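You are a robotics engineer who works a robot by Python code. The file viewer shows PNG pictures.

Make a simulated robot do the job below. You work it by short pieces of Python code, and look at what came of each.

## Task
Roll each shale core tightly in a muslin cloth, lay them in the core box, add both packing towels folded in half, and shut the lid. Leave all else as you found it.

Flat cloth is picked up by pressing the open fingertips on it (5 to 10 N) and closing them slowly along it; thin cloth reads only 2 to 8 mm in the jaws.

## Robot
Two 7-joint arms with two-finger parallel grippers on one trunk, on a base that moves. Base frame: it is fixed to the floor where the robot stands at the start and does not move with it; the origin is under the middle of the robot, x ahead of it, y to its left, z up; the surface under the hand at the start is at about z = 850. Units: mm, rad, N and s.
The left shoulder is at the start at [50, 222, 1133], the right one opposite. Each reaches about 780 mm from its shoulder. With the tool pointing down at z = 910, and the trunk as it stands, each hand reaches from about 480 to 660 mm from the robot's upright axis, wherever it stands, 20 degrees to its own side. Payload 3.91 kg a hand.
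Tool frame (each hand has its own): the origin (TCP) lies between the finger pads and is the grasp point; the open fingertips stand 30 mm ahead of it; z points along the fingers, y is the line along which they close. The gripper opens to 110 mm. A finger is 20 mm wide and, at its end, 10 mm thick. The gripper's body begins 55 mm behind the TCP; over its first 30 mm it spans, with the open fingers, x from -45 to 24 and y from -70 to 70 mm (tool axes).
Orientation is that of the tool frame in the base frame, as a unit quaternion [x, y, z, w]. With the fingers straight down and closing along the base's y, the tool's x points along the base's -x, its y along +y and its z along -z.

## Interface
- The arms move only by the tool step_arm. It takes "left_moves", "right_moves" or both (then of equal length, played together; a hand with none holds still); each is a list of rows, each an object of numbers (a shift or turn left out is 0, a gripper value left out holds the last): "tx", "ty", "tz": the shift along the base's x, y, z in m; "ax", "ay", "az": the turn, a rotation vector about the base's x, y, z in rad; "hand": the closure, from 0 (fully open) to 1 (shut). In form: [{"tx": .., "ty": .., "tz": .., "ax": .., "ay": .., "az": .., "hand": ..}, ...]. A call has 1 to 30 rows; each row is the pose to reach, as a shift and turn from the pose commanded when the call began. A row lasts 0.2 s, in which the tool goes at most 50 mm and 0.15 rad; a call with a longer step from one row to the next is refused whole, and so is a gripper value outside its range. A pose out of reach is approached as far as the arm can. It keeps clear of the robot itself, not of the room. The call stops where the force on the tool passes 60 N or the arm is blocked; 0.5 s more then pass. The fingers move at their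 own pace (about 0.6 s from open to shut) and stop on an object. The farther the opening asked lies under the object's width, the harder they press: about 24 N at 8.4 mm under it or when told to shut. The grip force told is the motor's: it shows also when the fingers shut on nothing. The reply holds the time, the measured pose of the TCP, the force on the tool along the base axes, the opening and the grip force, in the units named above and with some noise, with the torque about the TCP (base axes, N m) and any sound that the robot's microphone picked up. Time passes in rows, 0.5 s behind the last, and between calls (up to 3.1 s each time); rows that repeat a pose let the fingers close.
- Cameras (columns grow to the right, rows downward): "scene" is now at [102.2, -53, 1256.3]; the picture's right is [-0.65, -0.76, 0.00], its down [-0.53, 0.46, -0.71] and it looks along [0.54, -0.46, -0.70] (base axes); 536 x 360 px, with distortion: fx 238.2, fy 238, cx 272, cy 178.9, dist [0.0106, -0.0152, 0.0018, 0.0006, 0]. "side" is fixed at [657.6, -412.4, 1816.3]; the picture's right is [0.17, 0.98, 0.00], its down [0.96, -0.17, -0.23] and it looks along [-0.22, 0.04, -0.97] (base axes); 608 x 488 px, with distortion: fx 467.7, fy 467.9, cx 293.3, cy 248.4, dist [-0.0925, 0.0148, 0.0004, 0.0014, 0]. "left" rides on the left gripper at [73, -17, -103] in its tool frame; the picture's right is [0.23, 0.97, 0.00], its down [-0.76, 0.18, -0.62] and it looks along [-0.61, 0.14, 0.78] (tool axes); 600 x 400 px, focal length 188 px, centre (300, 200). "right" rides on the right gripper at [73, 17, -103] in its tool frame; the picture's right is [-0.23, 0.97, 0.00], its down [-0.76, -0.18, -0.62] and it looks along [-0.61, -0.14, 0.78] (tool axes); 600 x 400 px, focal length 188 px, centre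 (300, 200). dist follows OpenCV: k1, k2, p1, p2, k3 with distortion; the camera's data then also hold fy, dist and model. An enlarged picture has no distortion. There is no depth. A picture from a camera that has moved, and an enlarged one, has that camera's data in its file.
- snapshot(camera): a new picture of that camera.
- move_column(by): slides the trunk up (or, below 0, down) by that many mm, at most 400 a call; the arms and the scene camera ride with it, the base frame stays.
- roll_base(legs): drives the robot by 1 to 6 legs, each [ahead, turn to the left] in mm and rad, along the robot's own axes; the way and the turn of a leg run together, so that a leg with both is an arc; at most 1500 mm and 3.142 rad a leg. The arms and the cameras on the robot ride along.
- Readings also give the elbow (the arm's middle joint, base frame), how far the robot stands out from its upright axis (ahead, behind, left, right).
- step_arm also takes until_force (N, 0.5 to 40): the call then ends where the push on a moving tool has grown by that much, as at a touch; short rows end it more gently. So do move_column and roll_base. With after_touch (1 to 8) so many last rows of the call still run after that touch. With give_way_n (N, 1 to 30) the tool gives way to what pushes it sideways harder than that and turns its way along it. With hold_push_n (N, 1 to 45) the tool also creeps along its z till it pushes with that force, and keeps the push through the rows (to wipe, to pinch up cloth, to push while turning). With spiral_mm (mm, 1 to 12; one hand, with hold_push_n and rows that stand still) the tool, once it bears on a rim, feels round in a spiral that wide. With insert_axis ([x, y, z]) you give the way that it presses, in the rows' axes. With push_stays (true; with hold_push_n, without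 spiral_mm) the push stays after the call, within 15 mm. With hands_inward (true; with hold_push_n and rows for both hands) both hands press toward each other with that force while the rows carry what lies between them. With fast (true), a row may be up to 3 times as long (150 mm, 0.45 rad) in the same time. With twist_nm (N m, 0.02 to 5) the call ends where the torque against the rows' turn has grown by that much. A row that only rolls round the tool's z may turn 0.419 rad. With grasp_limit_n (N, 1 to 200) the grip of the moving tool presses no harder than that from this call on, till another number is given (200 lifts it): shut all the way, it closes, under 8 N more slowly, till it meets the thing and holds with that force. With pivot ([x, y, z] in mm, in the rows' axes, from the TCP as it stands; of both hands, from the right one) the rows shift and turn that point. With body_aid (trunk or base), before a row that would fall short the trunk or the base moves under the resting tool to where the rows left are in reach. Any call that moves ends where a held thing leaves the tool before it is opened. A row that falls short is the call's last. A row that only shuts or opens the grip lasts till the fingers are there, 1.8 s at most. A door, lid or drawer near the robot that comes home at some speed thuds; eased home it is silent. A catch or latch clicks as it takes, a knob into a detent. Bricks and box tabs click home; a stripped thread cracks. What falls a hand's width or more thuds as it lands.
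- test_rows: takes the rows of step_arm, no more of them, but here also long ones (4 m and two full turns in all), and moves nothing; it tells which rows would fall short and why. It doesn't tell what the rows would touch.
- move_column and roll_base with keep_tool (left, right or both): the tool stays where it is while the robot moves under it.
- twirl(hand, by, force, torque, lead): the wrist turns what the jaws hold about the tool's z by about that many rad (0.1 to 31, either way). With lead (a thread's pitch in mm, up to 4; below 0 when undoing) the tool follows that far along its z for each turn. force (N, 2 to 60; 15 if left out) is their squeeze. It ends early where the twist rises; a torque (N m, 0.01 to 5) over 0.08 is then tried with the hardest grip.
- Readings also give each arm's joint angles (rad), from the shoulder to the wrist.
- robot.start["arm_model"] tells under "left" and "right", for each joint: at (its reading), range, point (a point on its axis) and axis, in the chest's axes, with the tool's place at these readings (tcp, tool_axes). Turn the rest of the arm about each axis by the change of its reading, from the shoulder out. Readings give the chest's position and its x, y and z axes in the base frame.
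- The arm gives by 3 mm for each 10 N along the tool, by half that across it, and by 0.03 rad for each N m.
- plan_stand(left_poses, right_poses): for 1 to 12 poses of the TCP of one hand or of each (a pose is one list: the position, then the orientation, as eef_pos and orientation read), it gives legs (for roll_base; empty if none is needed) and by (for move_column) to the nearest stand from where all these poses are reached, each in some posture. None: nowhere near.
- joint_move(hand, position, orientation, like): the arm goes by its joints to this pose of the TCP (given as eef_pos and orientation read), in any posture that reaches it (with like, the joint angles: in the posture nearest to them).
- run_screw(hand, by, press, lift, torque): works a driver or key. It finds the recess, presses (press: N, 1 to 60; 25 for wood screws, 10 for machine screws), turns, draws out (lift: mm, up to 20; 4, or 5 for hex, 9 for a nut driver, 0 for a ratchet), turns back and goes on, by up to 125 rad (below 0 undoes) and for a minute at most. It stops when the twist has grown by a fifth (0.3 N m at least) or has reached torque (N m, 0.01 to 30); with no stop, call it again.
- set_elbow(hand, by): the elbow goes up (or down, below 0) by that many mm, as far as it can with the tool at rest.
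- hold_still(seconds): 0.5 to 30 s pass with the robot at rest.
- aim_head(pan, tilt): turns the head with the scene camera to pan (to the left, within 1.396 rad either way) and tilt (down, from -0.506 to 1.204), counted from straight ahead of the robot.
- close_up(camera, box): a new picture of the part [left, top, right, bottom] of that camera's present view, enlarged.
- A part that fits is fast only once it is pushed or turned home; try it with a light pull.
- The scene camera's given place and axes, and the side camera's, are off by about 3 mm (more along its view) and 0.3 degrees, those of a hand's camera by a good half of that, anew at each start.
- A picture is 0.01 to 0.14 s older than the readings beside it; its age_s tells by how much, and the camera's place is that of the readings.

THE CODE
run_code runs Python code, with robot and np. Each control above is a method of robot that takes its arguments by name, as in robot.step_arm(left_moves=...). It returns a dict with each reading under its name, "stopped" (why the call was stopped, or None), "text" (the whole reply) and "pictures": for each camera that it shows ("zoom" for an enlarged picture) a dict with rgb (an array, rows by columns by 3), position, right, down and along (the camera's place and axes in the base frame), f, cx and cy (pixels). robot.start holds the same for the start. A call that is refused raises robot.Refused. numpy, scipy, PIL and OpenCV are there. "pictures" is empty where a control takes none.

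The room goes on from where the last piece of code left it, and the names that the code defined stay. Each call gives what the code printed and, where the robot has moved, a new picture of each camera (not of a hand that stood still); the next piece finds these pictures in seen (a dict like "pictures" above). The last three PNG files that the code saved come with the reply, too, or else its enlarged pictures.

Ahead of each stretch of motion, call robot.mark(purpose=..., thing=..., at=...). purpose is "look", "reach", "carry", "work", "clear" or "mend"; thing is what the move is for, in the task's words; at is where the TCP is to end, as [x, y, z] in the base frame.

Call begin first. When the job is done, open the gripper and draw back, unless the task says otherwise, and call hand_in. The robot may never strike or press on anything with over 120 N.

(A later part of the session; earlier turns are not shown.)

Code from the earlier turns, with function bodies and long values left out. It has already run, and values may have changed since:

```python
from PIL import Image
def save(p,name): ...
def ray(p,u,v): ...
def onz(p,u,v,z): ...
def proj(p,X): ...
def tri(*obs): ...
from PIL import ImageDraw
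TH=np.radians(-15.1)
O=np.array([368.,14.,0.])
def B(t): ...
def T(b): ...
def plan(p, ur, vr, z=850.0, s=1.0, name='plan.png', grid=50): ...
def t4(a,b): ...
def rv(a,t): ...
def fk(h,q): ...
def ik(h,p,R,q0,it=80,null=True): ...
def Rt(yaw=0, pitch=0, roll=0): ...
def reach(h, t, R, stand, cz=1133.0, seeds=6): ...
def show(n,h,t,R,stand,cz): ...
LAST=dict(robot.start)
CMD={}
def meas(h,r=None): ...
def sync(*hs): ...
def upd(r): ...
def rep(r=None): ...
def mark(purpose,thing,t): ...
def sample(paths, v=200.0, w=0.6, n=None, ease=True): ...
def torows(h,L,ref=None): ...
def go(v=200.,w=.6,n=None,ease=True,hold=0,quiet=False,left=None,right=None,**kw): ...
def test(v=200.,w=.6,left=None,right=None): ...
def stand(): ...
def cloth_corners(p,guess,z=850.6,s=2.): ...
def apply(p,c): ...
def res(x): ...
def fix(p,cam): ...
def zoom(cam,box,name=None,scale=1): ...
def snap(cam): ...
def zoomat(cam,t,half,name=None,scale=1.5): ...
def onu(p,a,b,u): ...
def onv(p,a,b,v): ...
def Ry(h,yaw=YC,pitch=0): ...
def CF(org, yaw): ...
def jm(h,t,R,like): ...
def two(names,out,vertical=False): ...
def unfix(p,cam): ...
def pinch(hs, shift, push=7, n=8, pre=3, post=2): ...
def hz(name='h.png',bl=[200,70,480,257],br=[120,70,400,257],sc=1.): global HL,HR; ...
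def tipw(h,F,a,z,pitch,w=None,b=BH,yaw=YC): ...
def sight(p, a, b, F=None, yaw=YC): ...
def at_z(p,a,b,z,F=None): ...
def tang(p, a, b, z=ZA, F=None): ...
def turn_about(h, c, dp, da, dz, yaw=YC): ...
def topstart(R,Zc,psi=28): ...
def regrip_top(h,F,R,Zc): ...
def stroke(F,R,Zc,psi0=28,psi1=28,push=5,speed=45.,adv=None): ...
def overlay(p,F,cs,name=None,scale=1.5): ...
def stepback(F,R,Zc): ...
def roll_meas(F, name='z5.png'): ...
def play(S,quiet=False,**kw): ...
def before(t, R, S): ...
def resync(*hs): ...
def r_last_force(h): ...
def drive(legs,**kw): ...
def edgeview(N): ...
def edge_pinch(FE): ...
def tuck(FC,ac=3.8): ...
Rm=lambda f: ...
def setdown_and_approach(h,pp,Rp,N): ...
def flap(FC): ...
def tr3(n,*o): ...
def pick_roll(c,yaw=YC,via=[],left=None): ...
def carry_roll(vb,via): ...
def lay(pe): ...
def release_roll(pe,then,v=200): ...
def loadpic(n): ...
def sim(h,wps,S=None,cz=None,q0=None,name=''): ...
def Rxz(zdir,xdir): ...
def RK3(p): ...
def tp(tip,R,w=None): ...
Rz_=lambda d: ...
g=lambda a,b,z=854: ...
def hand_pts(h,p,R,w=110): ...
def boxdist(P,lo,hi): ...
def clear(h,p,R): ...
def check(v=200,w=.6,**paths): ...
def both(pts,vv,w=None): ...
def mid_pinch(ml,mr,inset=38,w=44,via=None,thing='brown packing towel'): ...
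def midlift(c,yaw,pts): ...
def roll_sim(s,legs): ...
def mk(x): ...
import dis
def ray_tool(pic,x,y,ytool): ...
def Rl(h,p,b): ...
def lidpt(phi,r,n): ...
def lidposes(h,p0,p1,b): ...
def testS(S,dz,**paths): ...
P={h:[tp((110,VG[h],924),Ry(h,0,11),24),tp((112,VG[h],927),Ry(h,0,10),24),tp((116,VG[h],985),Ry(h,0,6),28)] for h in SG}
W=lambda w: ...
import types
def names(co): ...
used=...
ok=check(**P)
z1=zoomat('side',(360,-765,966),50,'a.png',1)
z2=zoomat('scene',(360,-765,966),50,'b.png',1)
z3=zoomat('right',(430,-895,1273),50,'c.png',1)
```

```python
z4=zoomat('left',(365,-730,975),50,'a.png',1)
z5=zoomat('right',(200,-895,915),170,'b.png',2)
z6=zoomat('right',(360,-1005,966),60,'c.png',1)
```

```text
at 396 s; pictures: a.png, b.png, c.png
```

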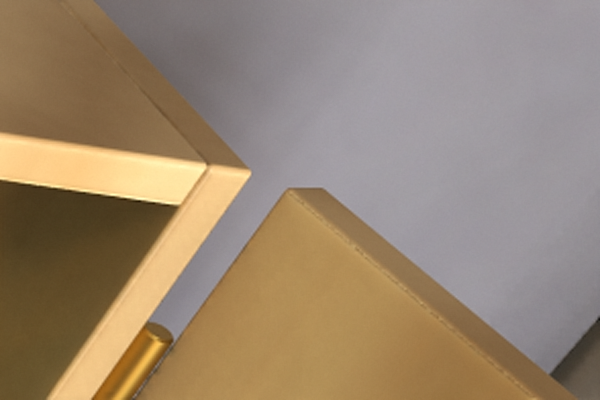

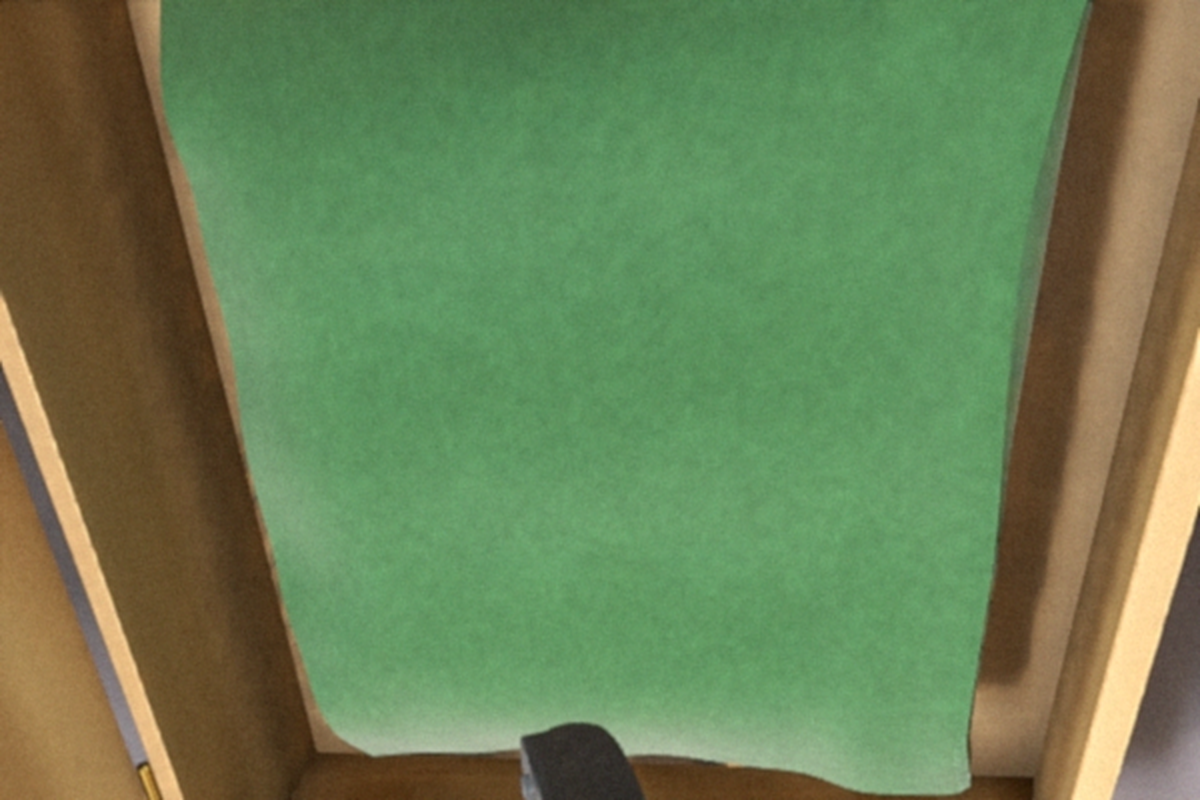

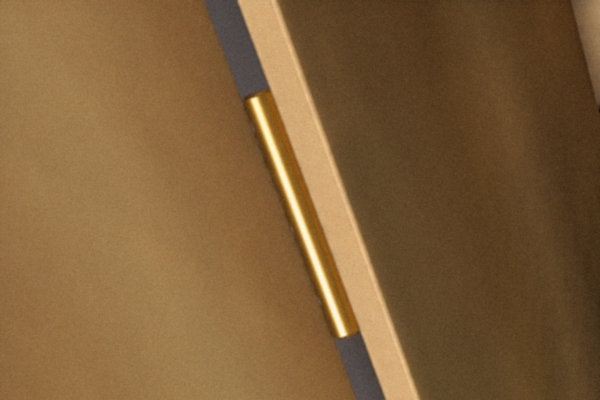

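```python
tr3('box corner',(z1,521,256),(z2,103,195),(z4,251,171))
tr3('lid inner corner',(z1,501,280),(z2,108,163),(z4,290,189))
tr3('hinge end',(z1,320,253),(z2,283,201),(z4,160,334))
print('lid outer corner',onv(z1,499,329,-731),onv(z4,323,189,-731))
print('lid inner',onv(z1,501,280,-731),onv(z4,290,189,-731))
print('edge pts',onv(z1,0,423,-731),onv(z4,535,399,-731))
pl=snap('left'); print('top corner L',onv(pl,599,360,-731))
for nm,x,y,v in [('tip R in',43,165,-924),('tip R out',33,147,-924),('base R in',203,53,-924),('base R out',190,42,-924),('tip L',404,341,-866.5),('base L',526,246,-866.5)]:
    print(nm,onv(z3,x,y,v))
```

```text
box corner [ 360.  -730.8  962.4] [1.7, 1.5, 2.0]
lid inner corner [ 364.7 -731.   966.8] [1.4, 1.7, 2.3]
hinge end [ 362.6 -765.6  964.1] [1.6, 1.7, 2.4]
lid outer corner [ 371.91 -731.    962.2 ] [ 374.8  -731.    966.02]
lid inner [ 363.46 -731.    964.97] [ 366.95 -731.    967.69]
edge pts [ 394.94 -731.   1112.87] [ 377.12 -731.   1020.46]
top corner L [ 402.21 -731.   1248.29]
tip R in [ 428.32 -924.   1283.82]
tip R out [ 436.42 -924.   1282.51]
base R in [ 425.75 -924.   1261.72]
base R out [ 432.62 -924.   1260.98]
tip L [ 430.11 -866.5  1283.54]
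base L [ 424.97 -866.5  1262.25]
at 396 s; pictures: none, as the robot has not moved
```

```python
HG=np.array([362,964.5]); PH0=101.6
RTIP=326.; NIN=2.5; NOUT=9.8; NLID=1.2
print(lidpt(PH0,RTIP,NIN),lidpt(PH0,RTIP,NOUT),lidpt(PH0,304,NLID))
BETA=15.
def cage(phi,p,w,s,rule,gap=0.):
    a=np.array([np.sin(np.radians(p)),-np.cos(np.radians(p))]); b=np.array([-a[1],a[0]])
    lead=10*np.sin(np.radians(BETA))
    if rule=='up':
        Up=lidpt(phi,RTIP,NOUT)+s*a+gap*b; M=Up-w/2*b
    else:
        d=p-(90-phi); Ci=lidpt(phi,RTIP,NIN); L=Ci+s*a
        if d>0:
            n=np.array([np.sin(np.radians(phi)),np.cos(np.radians(phi))])
            k=((L+lead*a-HG)@n-NLID)/(b@n); L=L-k*b
        M=L-gap*b+w/2*b
    return M,a,b
def lidw(M,p,w,v=-893.): return tp((M[0],v,M[1]),Rl('right',p,BETA),w)
def lid_clear(M,p,w,phi):
    a=np.array([np.sin(np.radians(p)),-np.cos(np.radians(p))]); b=np.array([-a[1],a[0]])
    n=np.array([np.sin(np.radians(phi)),np.cos(np.radians(phi))]); lead=10*np.sin(np.radians(BETA))
    L=M-w/2*b+lead*a; Up=M+w/2*b+lead*a
    return dict(low_tip=round(NLID-(L-HG)@n,1),low_face=round((lidpt(phi,RTIP,NIN)-L)@b,1),up_tip=round((Up-HG)@n-10.2,1),up_face=round((Up-lidpt(phi,RTIP,NOUT))@b,1),L=L.round())
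M0,a0,b0=cage(PH0,45,58,19,'up',gap=4); print(M0,lid_clear(M0,45,58,PH0))
ARC=[(101.6,45,54,20,'up'),(96,45,48,21,'up'),(90,45,42,22,'up'),(82,45,40,23,'low'),(72,45,40,24,'low'),(60,45,40,24,'low'),(48,45,40,24,'low'),(36,45,40,24,'low'),(24,45,40,22,'low'),(14,45,40,20,'low'),(6,45,40,18,'low'),(2,45,40,18,'low'),(-0.6,45,40,18,'low')]
WP=[]
for phi,p_,w_,s_,ru in ARC:
    M,_,_=cage(phi,p_,w_,s_,ru); print(phi,M.round(1),lid_clear(M,p_,w_,phi)); WP.append(lidw(M,p_,w_))
PRE=[lidw(M0-40*a0,45,58)]
test(right=PRE+[lidw(M0,45,58)]+WP)
```

```text
[ 430.   1283.34] [ 437.15 1281.87] [ 424.3  1262.05]
[ 432.91 1250.76] {'low_tip': np.float64(3.1), 'low_face': np.float64(50.0), 'up_tip': np.float64(19.8), 'up_face': np.float64(4.0), 'L': array([ 414., 1228.])}
101.6 [ 432.2 1248.6] {'low_tip': np.float64(2.3), 'low_face': np.float64(50.0), 'up_tip': np.float64(18.5), 'up_face': np.float64(0.0), 'L': array([ 415., 1228.])}
96 [ 403.7 1255.9] {'low_tip': np.float64(3.3), 'low_face': np.float64(43.4), 'up_tip': np.float64(17.9), 'up_face': np.float64(0.0), 'L': array([ 389., 1237.])}
90 [ 372.5 1260.1] {'low_tip': np.float64(3.7), 'low_face': np.float64(36.8), 'up_tip': np.float64(17.0), 'up_face': np.float64(0.0), 'L': array([ 359., 1243.])}
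82 [ 334.7 1270.8] {'low_tip': np.float64(-0.0), 'low_face': np.float64(20.9), 'up_tip': np.float64(22.9), 'up_face': np.float64(13.3), 'L': array([ 322., 1255.])}
72 [ 284.1 1261.9] {'low_tip': np.float64(-0.0), 'low_face': np.float64(15.0), 'up_tip': np.float64(26.6), 'up_face': np.float64(18.5), 'L': array([ 272., 1246.])}
60 [ 226.3 1239.3] {'low_tip': np.float64(-0.0), 'low_face': np.float64(8.5), 'up_tip': np.float64(29.6), 'up_face': np.float64(24.5), 'L': array([ 214., 1223.])}
48 [ 174.9 1203.7] {'low_tip': np.float64(-0.0), 'low_face': np.float64(2.7), 'up_tip': np.float64(30.9), 'up_face': np.float64(30.0), 'L': array([ 163., 1188.])}
36 [ 130.8 1155.3] {'low_tip': np.float64(2.9), 'low_face': np.float64(-0.0), 'up_tip': np.float64(27.6), 'up_face': np.float64(32.8), 'L': array([ 119., 1139.])}
24 [  94.9 1098. ] {'low_tip': np.float64(7.5), 'low_face': np.float64(-0.0), 'up_tip': np.float64(20.8), 'up_face': np.float64(33.2), 'L': array([  83., 1082.])}
14 [  74.6 1045.8] {'low_tip': np.float64(10.3), 'low_face': np.float64(0.0), 'up_tip': np.float64(15.0), 'up_face': np.float64(33.7), 'L': array([  62., 1030.])}
6 [  64.9 1002.5] {'low_tip': np.float64(11.7), 'low_face': np.float64(0.0), 'up_tip': np.float64(10.4), 'up_face': np.float64(34.3), 'L': array([ 53., 987.])}
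2 [ 63.2 979.8] {'low_tip': np.float64(12.7), 'low_face': np.float64(0.0), 'up_tip': np.float64(7.5), 'up_face': np.float64(34.7), 'L': array([ 51., 964.])}
-0.6 [ 62.9 965. ] {'low_tip': np.float64(13.4), 'low_face': np.float64(0.0), 'up_tip': np.float64(5.6), 'up_face': np.float64(34.9), 'L': array([ 51., 949.])}
24 rows: every row is in reach
at 396 s; pictures: scene, side
```

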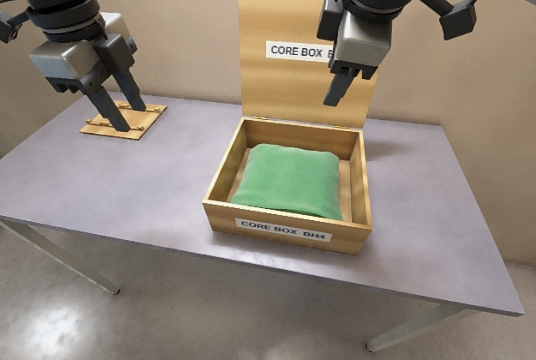

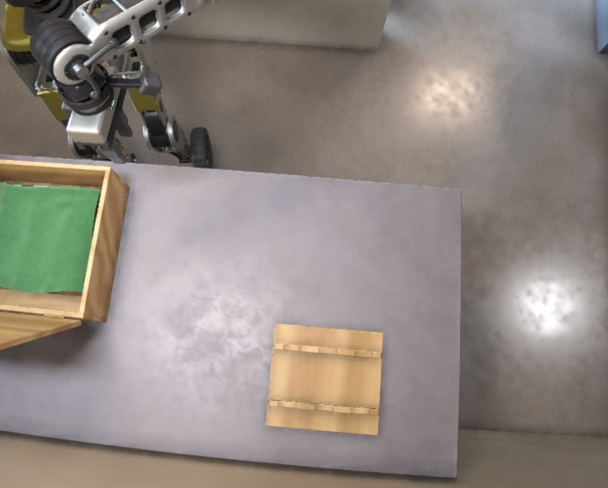

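```python
M0,a0,b0=cage(PH0,45,60,19,'up',gap=4)
mark('reach','core box lid tab',tuple(lidw(M0,45,60)[0]))
go(right=[tp((335,-905,1280),Rl('right',40,13),60),lidw(M0-38*a0,45,60)],v=[200,140])
pr=snap('right')
zr=zoom('right',[200,90,400,223],'a.png',2)
p_,R_=meas('right')
im=Image.open('a.png'); d=ImageDraw.Draw(im)
for r_,n_ in [(RTIP,NIN),(RTIP,NOUT),(304,NIN),(304,NOUT)]:
    q=lidpt(PH0,r_,n_)
    for v_ in (-866.5,-924):
        x,y=proj(zr,B((q[0],v_,q[1])))[:2]; d.ellipse([2*x-4,2*y-4,2*x+4,2*y+4],outline='red')
im.save('a.png')
```

```text
t 398.4 stopped: None
 left  p [  86.4 -639.8 1159.5] z [ 0.11  0.   -0.99] x [-0.  1.  0.] F [-1.  -0.5  0.3] w 39.2 g 0.2 q [ 1.94  0.92 -1.65  1.85  1.78 -1.65 -0.83]
 right p [ 385.6 -900.5 1298. ] z [ 0.68  0.26 -0.68] x [ 0.18 -0.97 -0.18] F [-1.1  0.5 -1.7] w 60.2 g 0.0 q [ 1.85  0.22 -1.33  0.9   1.19 -1.26 -0.8 ]
 base [-300.5 -940.8] 10.9 chest z 1230.3
 > right joints allow a turn about the tool's z of: [4.363, -2.094]
Traceback (most recent call last):
  File "code121", line 11, in <module>
    x,y=proj(zr,B((q[0],v_,q[1])))[:2]; d.ellipse([2*x-4,2*y-4,2*x+4,2*y+4],outline='red')
    ^^^
ValueError: not enough values to unpack (expected 2, got 1)
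at 398 s; pictures: scene, right, side, a.png
```

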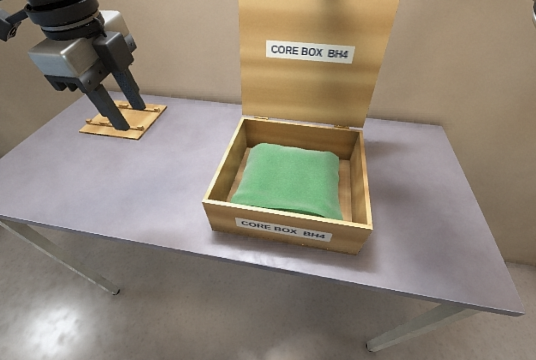

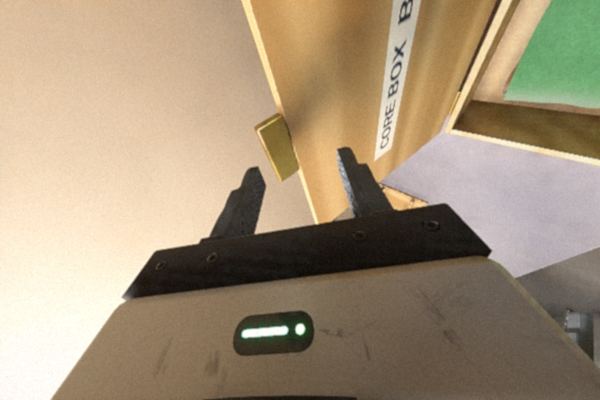

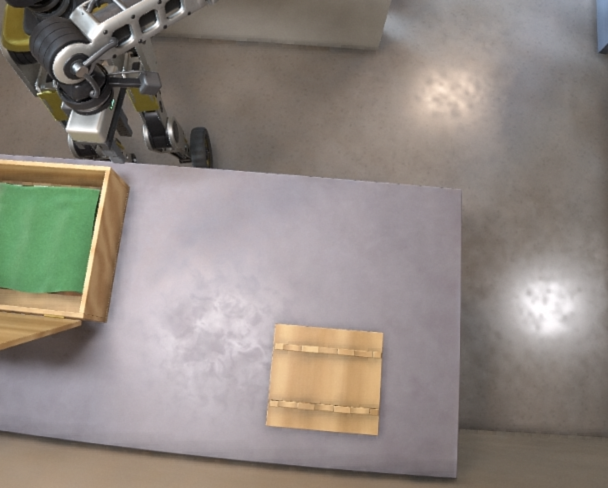

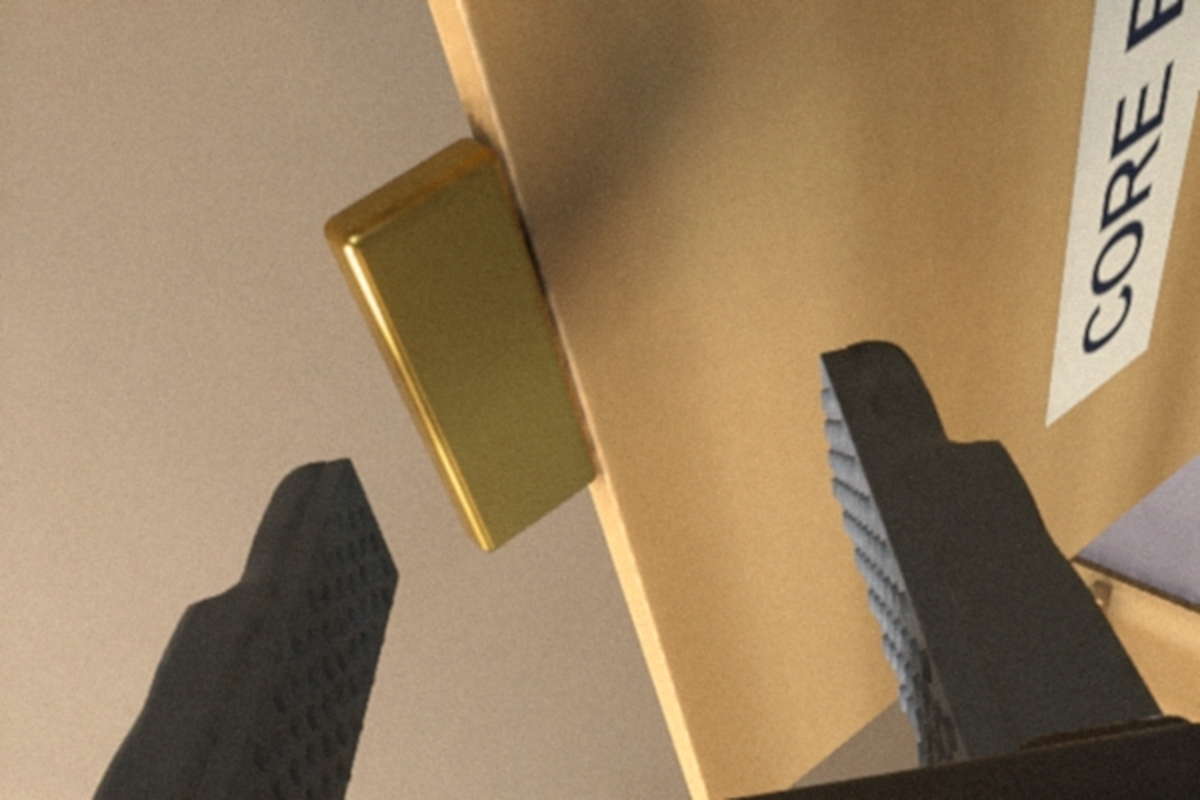

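```python
tr3('tip R in',(zr,354/2,240/2),(z3,45,163))
tr3('tip L in',(zr,490/2,549/2),(z3,403,339))
tr3('base R in',(zr,497/2,160/2),(z3,203,55))
tr3('tip R out',(zr,326/2,226/2),(z3,33,149))
for nm,x,y,v in [('tip R in',354,240,-923.5),('tip R out',326,224,-924),('base R in',498,157,-924),('base R out',470,138,-924),('tip L',490,551,-866.5),('base L',598,476,-866.5),('lid edge',463,0,-965),]:
    print(nm,onv(zr,x/2,y/2,v))
print(proj(zr,B((430,-924,1283.3)))*2)
p_,R_=meas('right')
for sx,sy in [(10,30.1),(-10,30.1),(10,-30.1),(-10,-30.1)]:
    q=p_+R_@np.array([sx,sy,30]); print(sx,sy,q.round(1),proj(zr,B(q))*2)
```

```text
tip R in [ 431.8 -922.9 1283.5] [0.0, 0.0]
tip L in [ 432.8 -865.2 1283.7] [0.4, 0.4]
base R in [ 427.8 -922.4 1262.1] [0.7, 0.7]
tip R out [ 438.3 -923.  1282.8] [0.2, 0.2]
tip R in [ 430.93 -923.5  1283.96]
tip R out [ 436.56 -924.   1283.64]
base R in [ 424.59 -924.   1264.29]
base R out [ 431.56 -924.   1262.47]
tip L [ 430.95 -866.5  1284.99]
base L [ 426.07 -866.5  1263.58]
lid edge [ 377.32 -965.   1297.71]
[[360.86 235.17]]
10 30.1 [ 386.7 -902.5 1254.4] [[813.23 335.67]]
-10 30.1 [ 383.  -883.2 1258. ] [[830.81 474.63]]
10 -30.1 [ 429.2 -902.5 1297. ] [[354.54 439.41]]
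-10 -30.1 [ 425.6 -883.1 1300.6] [[406.18 562.95]]
at 398 s; pictures: none, as the robot has not moved
```

```python
PH0=101.8; RTIP=326.5
M0,a0,b0=cage(PH0,45,60,20,'up',gap=4); print(lid_clear(M0,45,60,PH0))
ARC=[(100.5,45,60,22,'up'),(96,45,54,23,'up'),(90,45,47,24,'up'),(82,45,40,25,'low'),(72,45,36,25,'low'),(60,45,36,25,'low')]
WP=[]
for phi,p_,w_,s_,ru in ARC:
    M,_,_=cage(phi,p_,w_,s_,ru); print(phi,M.round(1),lid_clear(M,p_,w_,phi)); WP.append(lidw(M,p_,w_))
mark('work','shut the core box lid',tuple(lidw(cage(0,45,40,19,'low')[0],45,40)[0]))
go(right=[lidw(M0,45,60)]+WP,v=[70,35,70,80,90,110,110])
zr=zoom('right',[200,90,400,223],'a.png',2)
```

```text
{'low_tip': np.float64(3.2), 'low_face': np.float64(52.0), 'up_tip': np.float64(20.7), 'up_face': np.float64(4.0), 'L': array([ 415., 1227.])}
100.5 [ 425.5 1247. ] {'low_tip': np.float64(5.1), 'low_face': np.float64(55.9), 'up_tip': np.float64(19.9), 'up_face': np.float64(0.0), 'L': array([ 406., 1224.])}
96 [ 403.  1252.8] {'low_tip': np.float64(5.5), 'low_face': np.float64(49.4), 'up_tip': np.float64(19.5), 'up_face': np.float64(0.0), 'L': array([ 386., 1232.])}
90 [ 372.2 1257.4] {'low_tip': np.float64(5.8), 'low_face': np.float64(41.8), 'up_tip': np.float64(18.4), 'up_face': np.float64(0.0), 'L': array([ 357., 1239.])}
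82 [ 335.  1268.8] {'low_tip': np.float64(0.0), 'low_face': np.float64(22.4), 'up_tip': np.float64(22.9), 'up_face': np.float64(11.8), 'L': array([ 323., 1253.])}
72 [ 282.9 1259.9] {'low_tip': np.float64(-0.0), 'low_face': np.float64(15.5), 'up_tip': np.float64(23.1), 'up_face': np.float64(14.0), 'L': array([ 272., 1245.])}
60 [ 225.1 1237.4] {'low_tip': np.float64(-0.0), 'low_face': np.float64(8.7), 'up_tip': np.float64(25.8), 'up_face': np.float64(20.2), 'L': array([ 214., 1223.])}
t 402.4 stopped: None
 left  p [  86.4 -639.8 1159.6] z [ 0.11  0.   -0.99] x [-0.  1.  0.] F [-1.1 -0.7  0.2] w 39.2 g 0.1 q [ 1.94  0.92 -1.65  1.85  1.78 -1.65 -0.83]
 right p [ 204.4 -901.  1258.8] z [ 0.68  0.26 -0.68] x [ 0.18 -0.97 -0.19] F [ 0.9 -0.8 -0.8] w 35.3 g 0.4 q [ 1.84  0.5  -1.35  1.86  1.14 -1.53 -0.15]
 base [-300.5 -940.8] 10.9 chest z 1230.6
 > right joints allow a turn about the tool's z of: [3.491, -2.967]
at 402 s; pictures: scene, right, side, a.png
```

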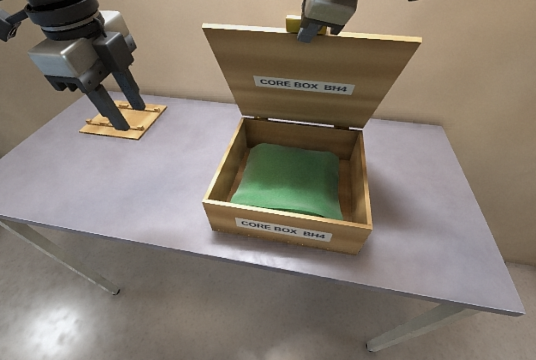

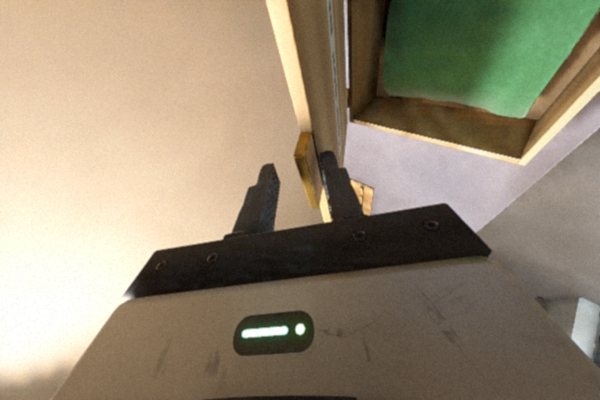

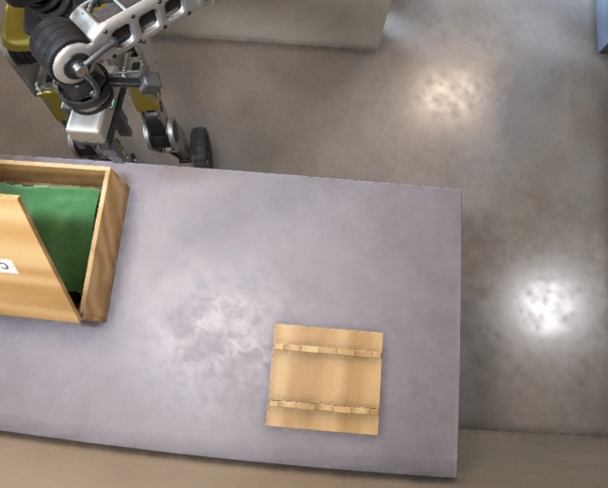

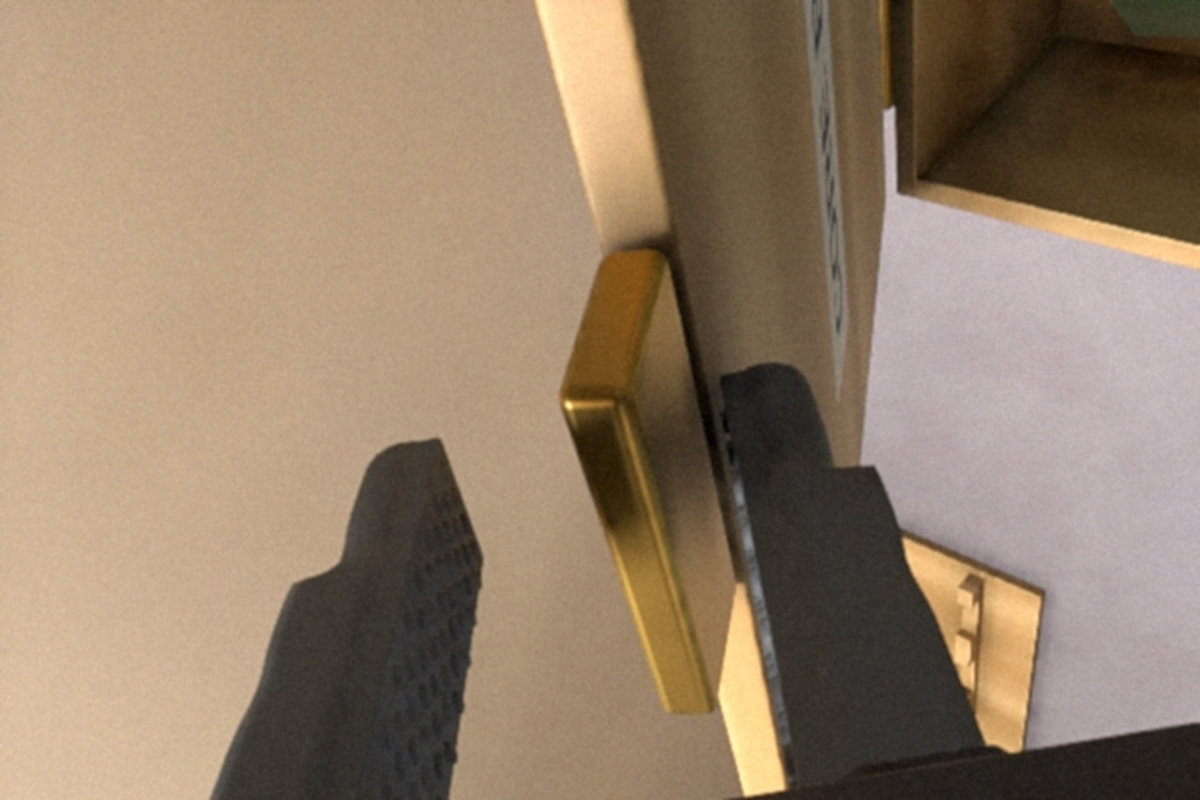

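```python
for nm,x,y,v in [('tip R in',632,396,-923.5),('tip R out',561,398,-923.5),('base R in',667,254,-923.5),('tip L in',714,712,-866),('tip L out',667,714,-866)]:
    q=onv(zr,x/2,y/2,v); d_=np.array([q[0],q[2]])-HG
    print(nm,q,'r',np.hypot(*d_).round(1),'ang',np.degrees(np.arctan2(d_[1],-d_[0])).round(2))
print(lidpt(60,RTIP,NIN),lidpt(60,RTIP,NOUT))
ARC=[(48,45,36,26,'low'),(36,45,36,26,'low'),(24,45,40,24,'low'),(14,45,44,22,'low'),(8,45,44,21,'low'),(4,45,44,20,'low')]
WP=[]
for phi,p_,w_,s_,ru in ARC:
    M,_,_=cage(phi,p_,w_,s_,ru); print(phi,M.round(1),lid_clear(M,p_,w_,phi)); WP.append(lidw(M,p_,w_))
test(right=WP+[lidw(cage(-1,45,44,19,'low')[0],45,44)])
```

```text
tip R in [ 200.57 -923.5  1249.65] r 327.7 ang 60.48
tip R out [ 206.99 -923.5  1253.17] r 327.7 ang 61.77
base R in [ 211.6  -923.5  1230.68] r 305.7 ang 60.53
tip L in [ 201.03 -866.   1249.95] r 327.7 ang 60.58
tip L out [ 206.37 -866.   1253.78] r 328.5 ang 61.72
[ 200.92 1248.51] [ 207.24 1252.16]
48 [ 174.5 1201.2] {'low_tip': np.float64(-0.0), 'low_face': np.float64(2.8), 'up_tip': np.float64(27.0), 'up_face': np.float64(25.9), 'L': array([ 164., 1187.])}
36 [ 130.4 1152.8] {'low_tip': np.float64(3.2), 'low_face': np.float64(-0.0), 'up_tip': np.float64(23.4), 'up_face': np.float64(28.8), 'L': array([ 120., 1138.])}
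24 [  95.9 1096.8] {'low_tip': np.float64(8.2), 'low_face': np.float64(-0.0), 'up_tip': np.float64(20.1), 'up_face': np.float64(33.2), 'L': array([  84., 1081.])}
14 [  76.9 1045.9] {'low_tip': np.float64(11.4), 'low_face': np.float64(-0.0), 'up_tip': np.float64(17.4), 'up_face': np.float64(37.7), 'L': array([  63., 1029.])}
8 [  69.4 1013.1] {'low_tip': np.float64(12.9), 'low_face': np.float64(0.0), 'up_tip': np.float64(13.2), 'up_face': np.float64(38.2), 'L': array([ 56., 996.])}
4 [ 66.2 991.2] {'low_tip': np.float64(13.5), 'low_face': np.float64(0.0), 'up_tip': np.float64(10.7), 'up_face': np.float64(38.5), 'L': array([ 52., 974.])}
11 rows: every row is in reach
at 402 s; pictures: scene, side
```

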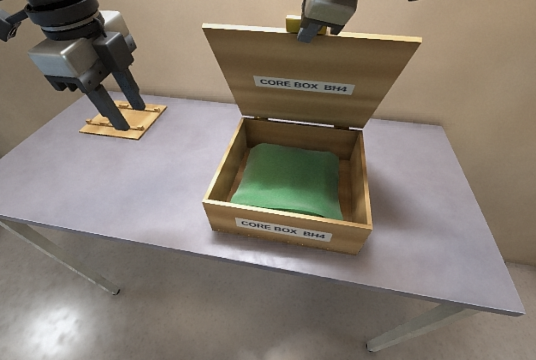

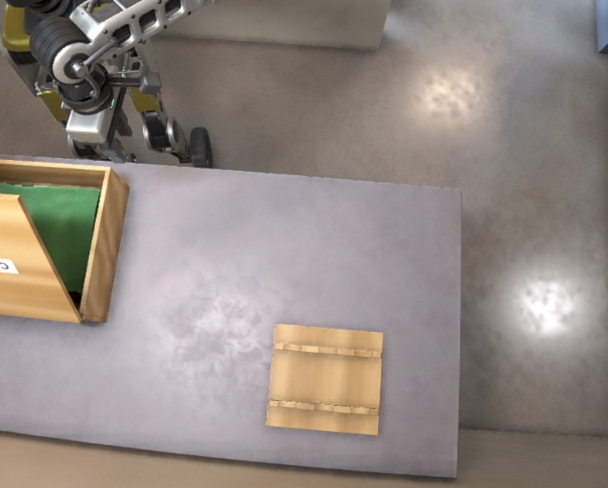

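```python
ARC=[(48,45,36,26,'low'),(36,45,36,26,'low'),(24,45,42,24,'low'),(14,45,50,22,'low'),(8,45,50,21,'low'),(3.5,45,50,20,'low'),(1.5,45,50,19,'low'),(-1.1,45,50,19,'low')]
WP=[lidw(cage(phi,p_,w_,s_,ru)[0],p_,w_) for phi,p_,w_,s_,ru in ARC]
mark('work','shut the core box lid',tuple(WP[-1][0]))
go(right=WP,v=[120,130,130,110,80,50,25,15])
print([l for l in LAST['text'].split('\n') if 'sound' in l.lower() or 'hear' in l.lower()])
zr=zoom('right',[200,90,400,223],'a.png',2)
zoomat('scene',(60,-895,960),200,'b.png',2)
```

```text
t 407.5 stopped: None
 left  p [  86.5 -639.7 1159.5] z [ 0.11  0.   -0.99] x [-0.  1.  0.] F [-0.6 -0.4  0.1] w 39.2 g 0.1 q [ 1.95  0.92 -1.64  1.84  1.78 -1.65 -0.83]
 right p [  46.3 -900.9  986.4] z [ 0.68  0.26 -0.68] x [ 0.18 -0.97 -0.19] F [ 0.1  1.4 -0.5] w 49.3 g 0.1 q [ 1.41  0.34 -1.93  2.35  0.39 -1.68  0.61]
 base [-300.5 -940.8] 10.9 chest z 1227.9
 > right joints allow a turn about the tool's z of: [3.665, -2.967]
[]
at 407 s; pictures: scene, right, side, a.png, b.png
```

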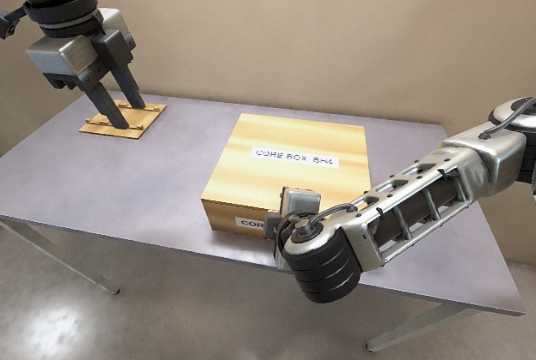

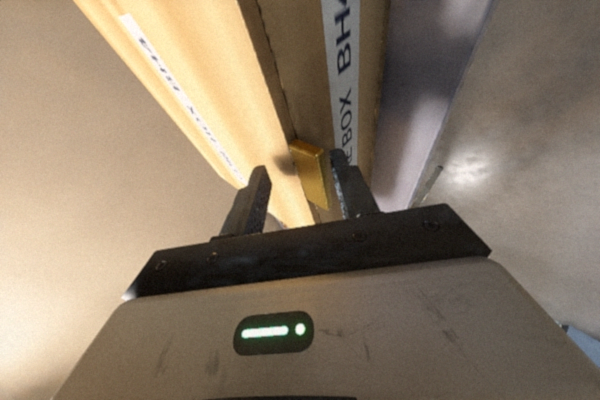

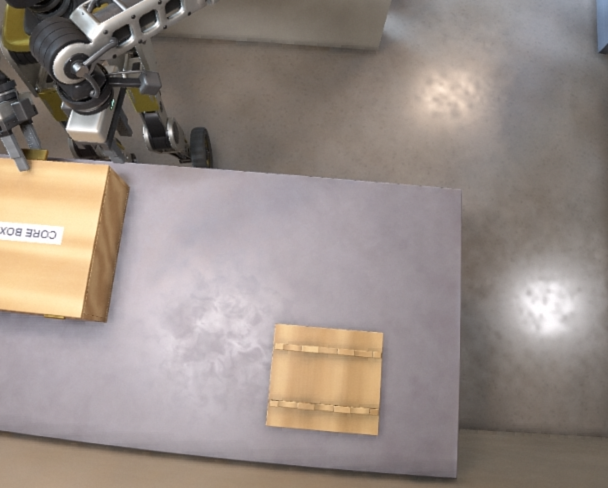

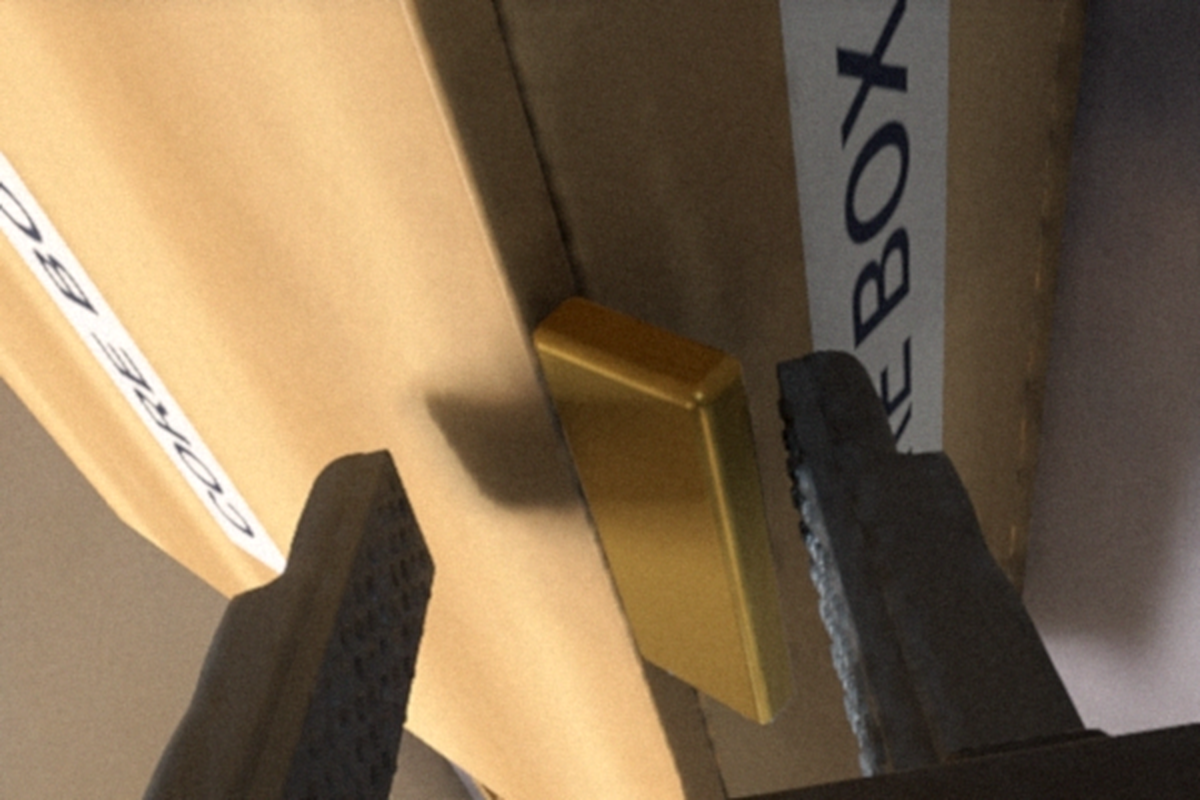

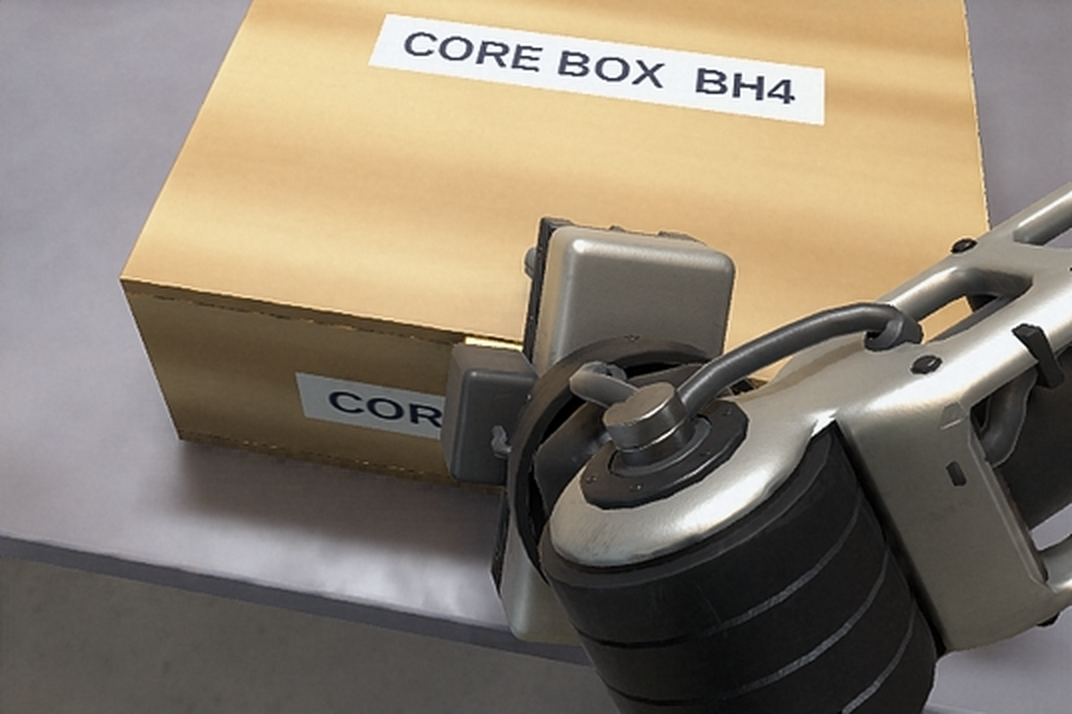

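```python
Mf,af,bf=cage(-1.1,45,50,19,'low')
PR=[lidw(Mf-24*af,42,80,v=-899),tp((52,-960,1040),Rl('right',26,10),110),tp((80,-1170,1110),Rl('right',8,0),110)]
pL,RL=CMD['left']
PL=[(pL,RL,80),(pL,RL,110),(pL,RL,110)]
test(right=PR,left=PL)
mark('clear','core box lid',tuple(PR[-1][0]))
go(right=PR,left=PL,v=[60,150,200])
zoomat('scene',(205,-895,930),250,'a.png',2)
zoomat('side',(205,-800,930),220,'b.png',1)
```

```text
12 rows: every row is in reach
t 410.4 stopped: None
 left  p [  86.6 -639.8 1159.4] z [ 0.1  -0.   -0.99] x [-0.  1. -0.] F [-1.2 -0.9  0.5] w 108.4 g 0.1 q [ 1.94  0.92 -1.64  1.85  1.78 -1.65 -0.83]
 right p [   75.7 -1170.9  1141.2] z [ 0.14  0.01 -0.99] x [-0.   -1.   -0.01] F [-0.7  0.3  0.2] w 108.1 g 0.0 q [ 1.69  1.35 -1.29  2.29  1.73 -1.78 -0.43]
 base [-300.5 -940.8] 10.9 chest z 1230.5
 > left joints allow a turn about the tool's z of: [2.094, -3.84]
 > right joints allow a turn about the tool's z of: [3.316, -2.443]
at 410 s; pictures: scene, right, left, side, a.png, b.png
```

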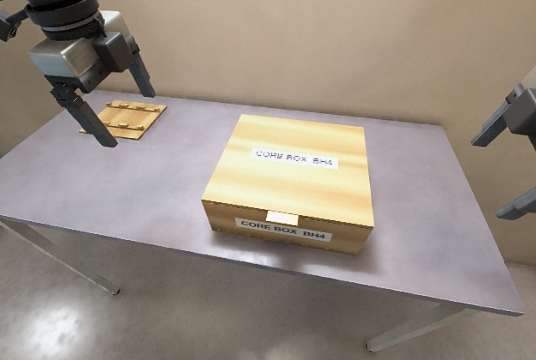

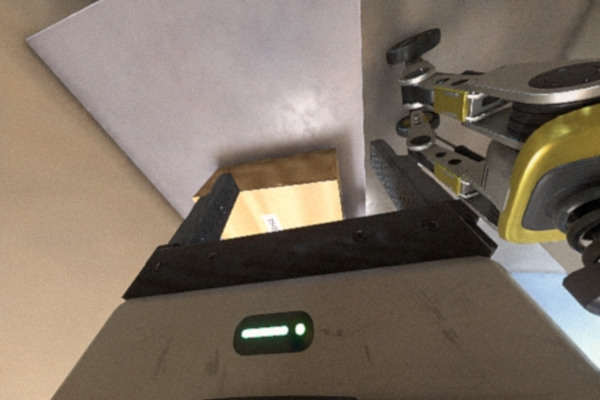

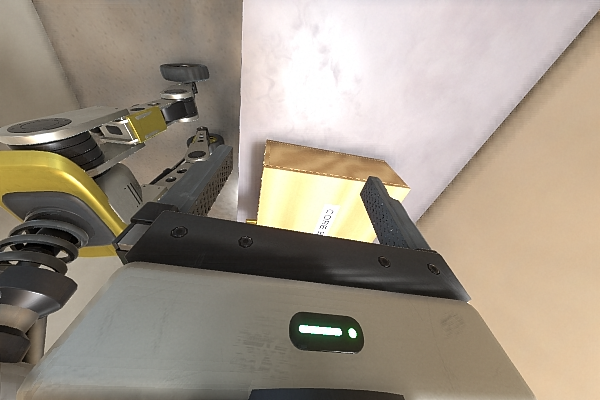

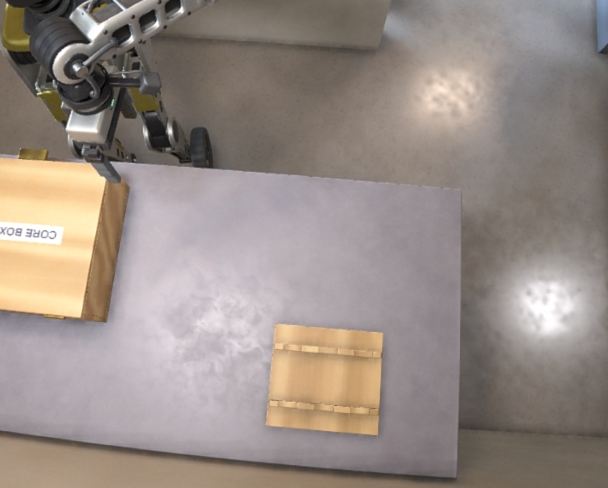

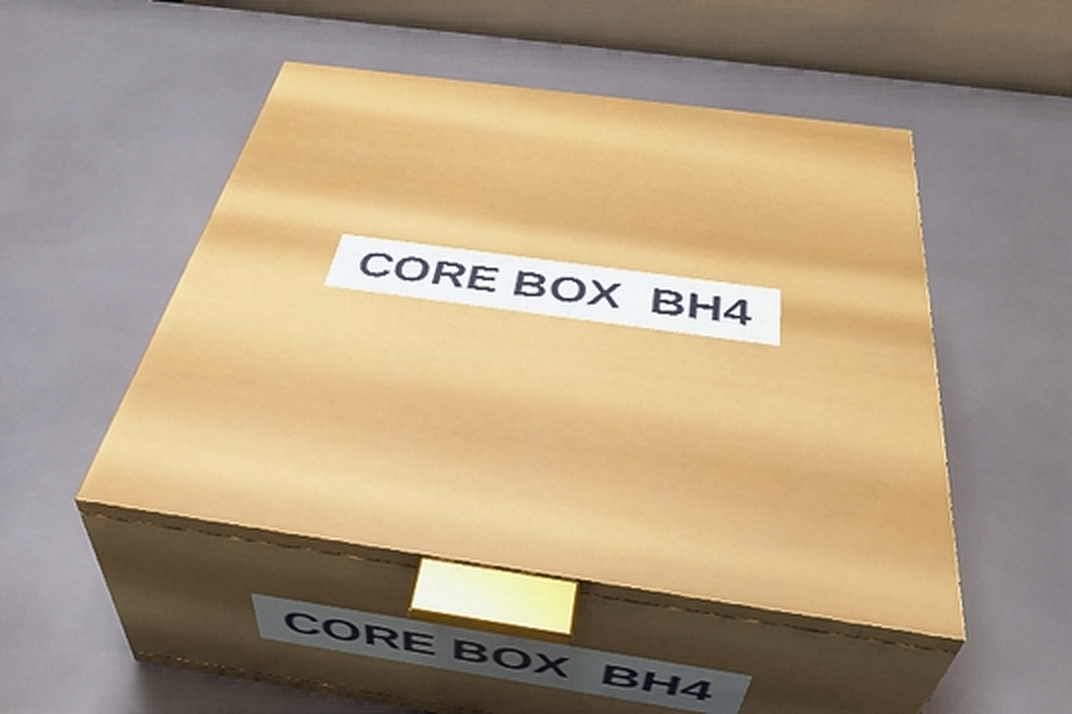

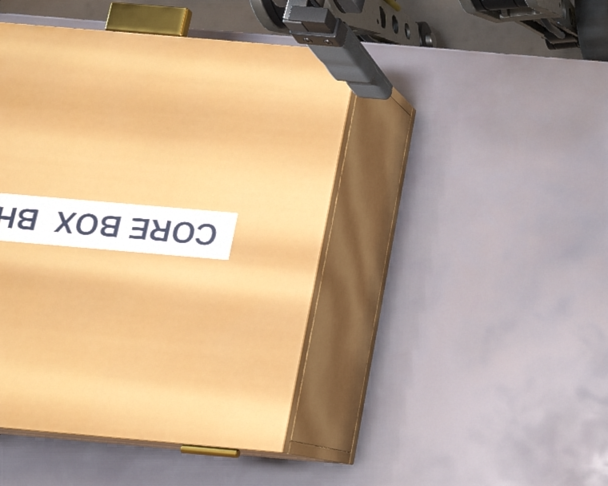

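Request:
hand_in()

```text
Handed in.
```

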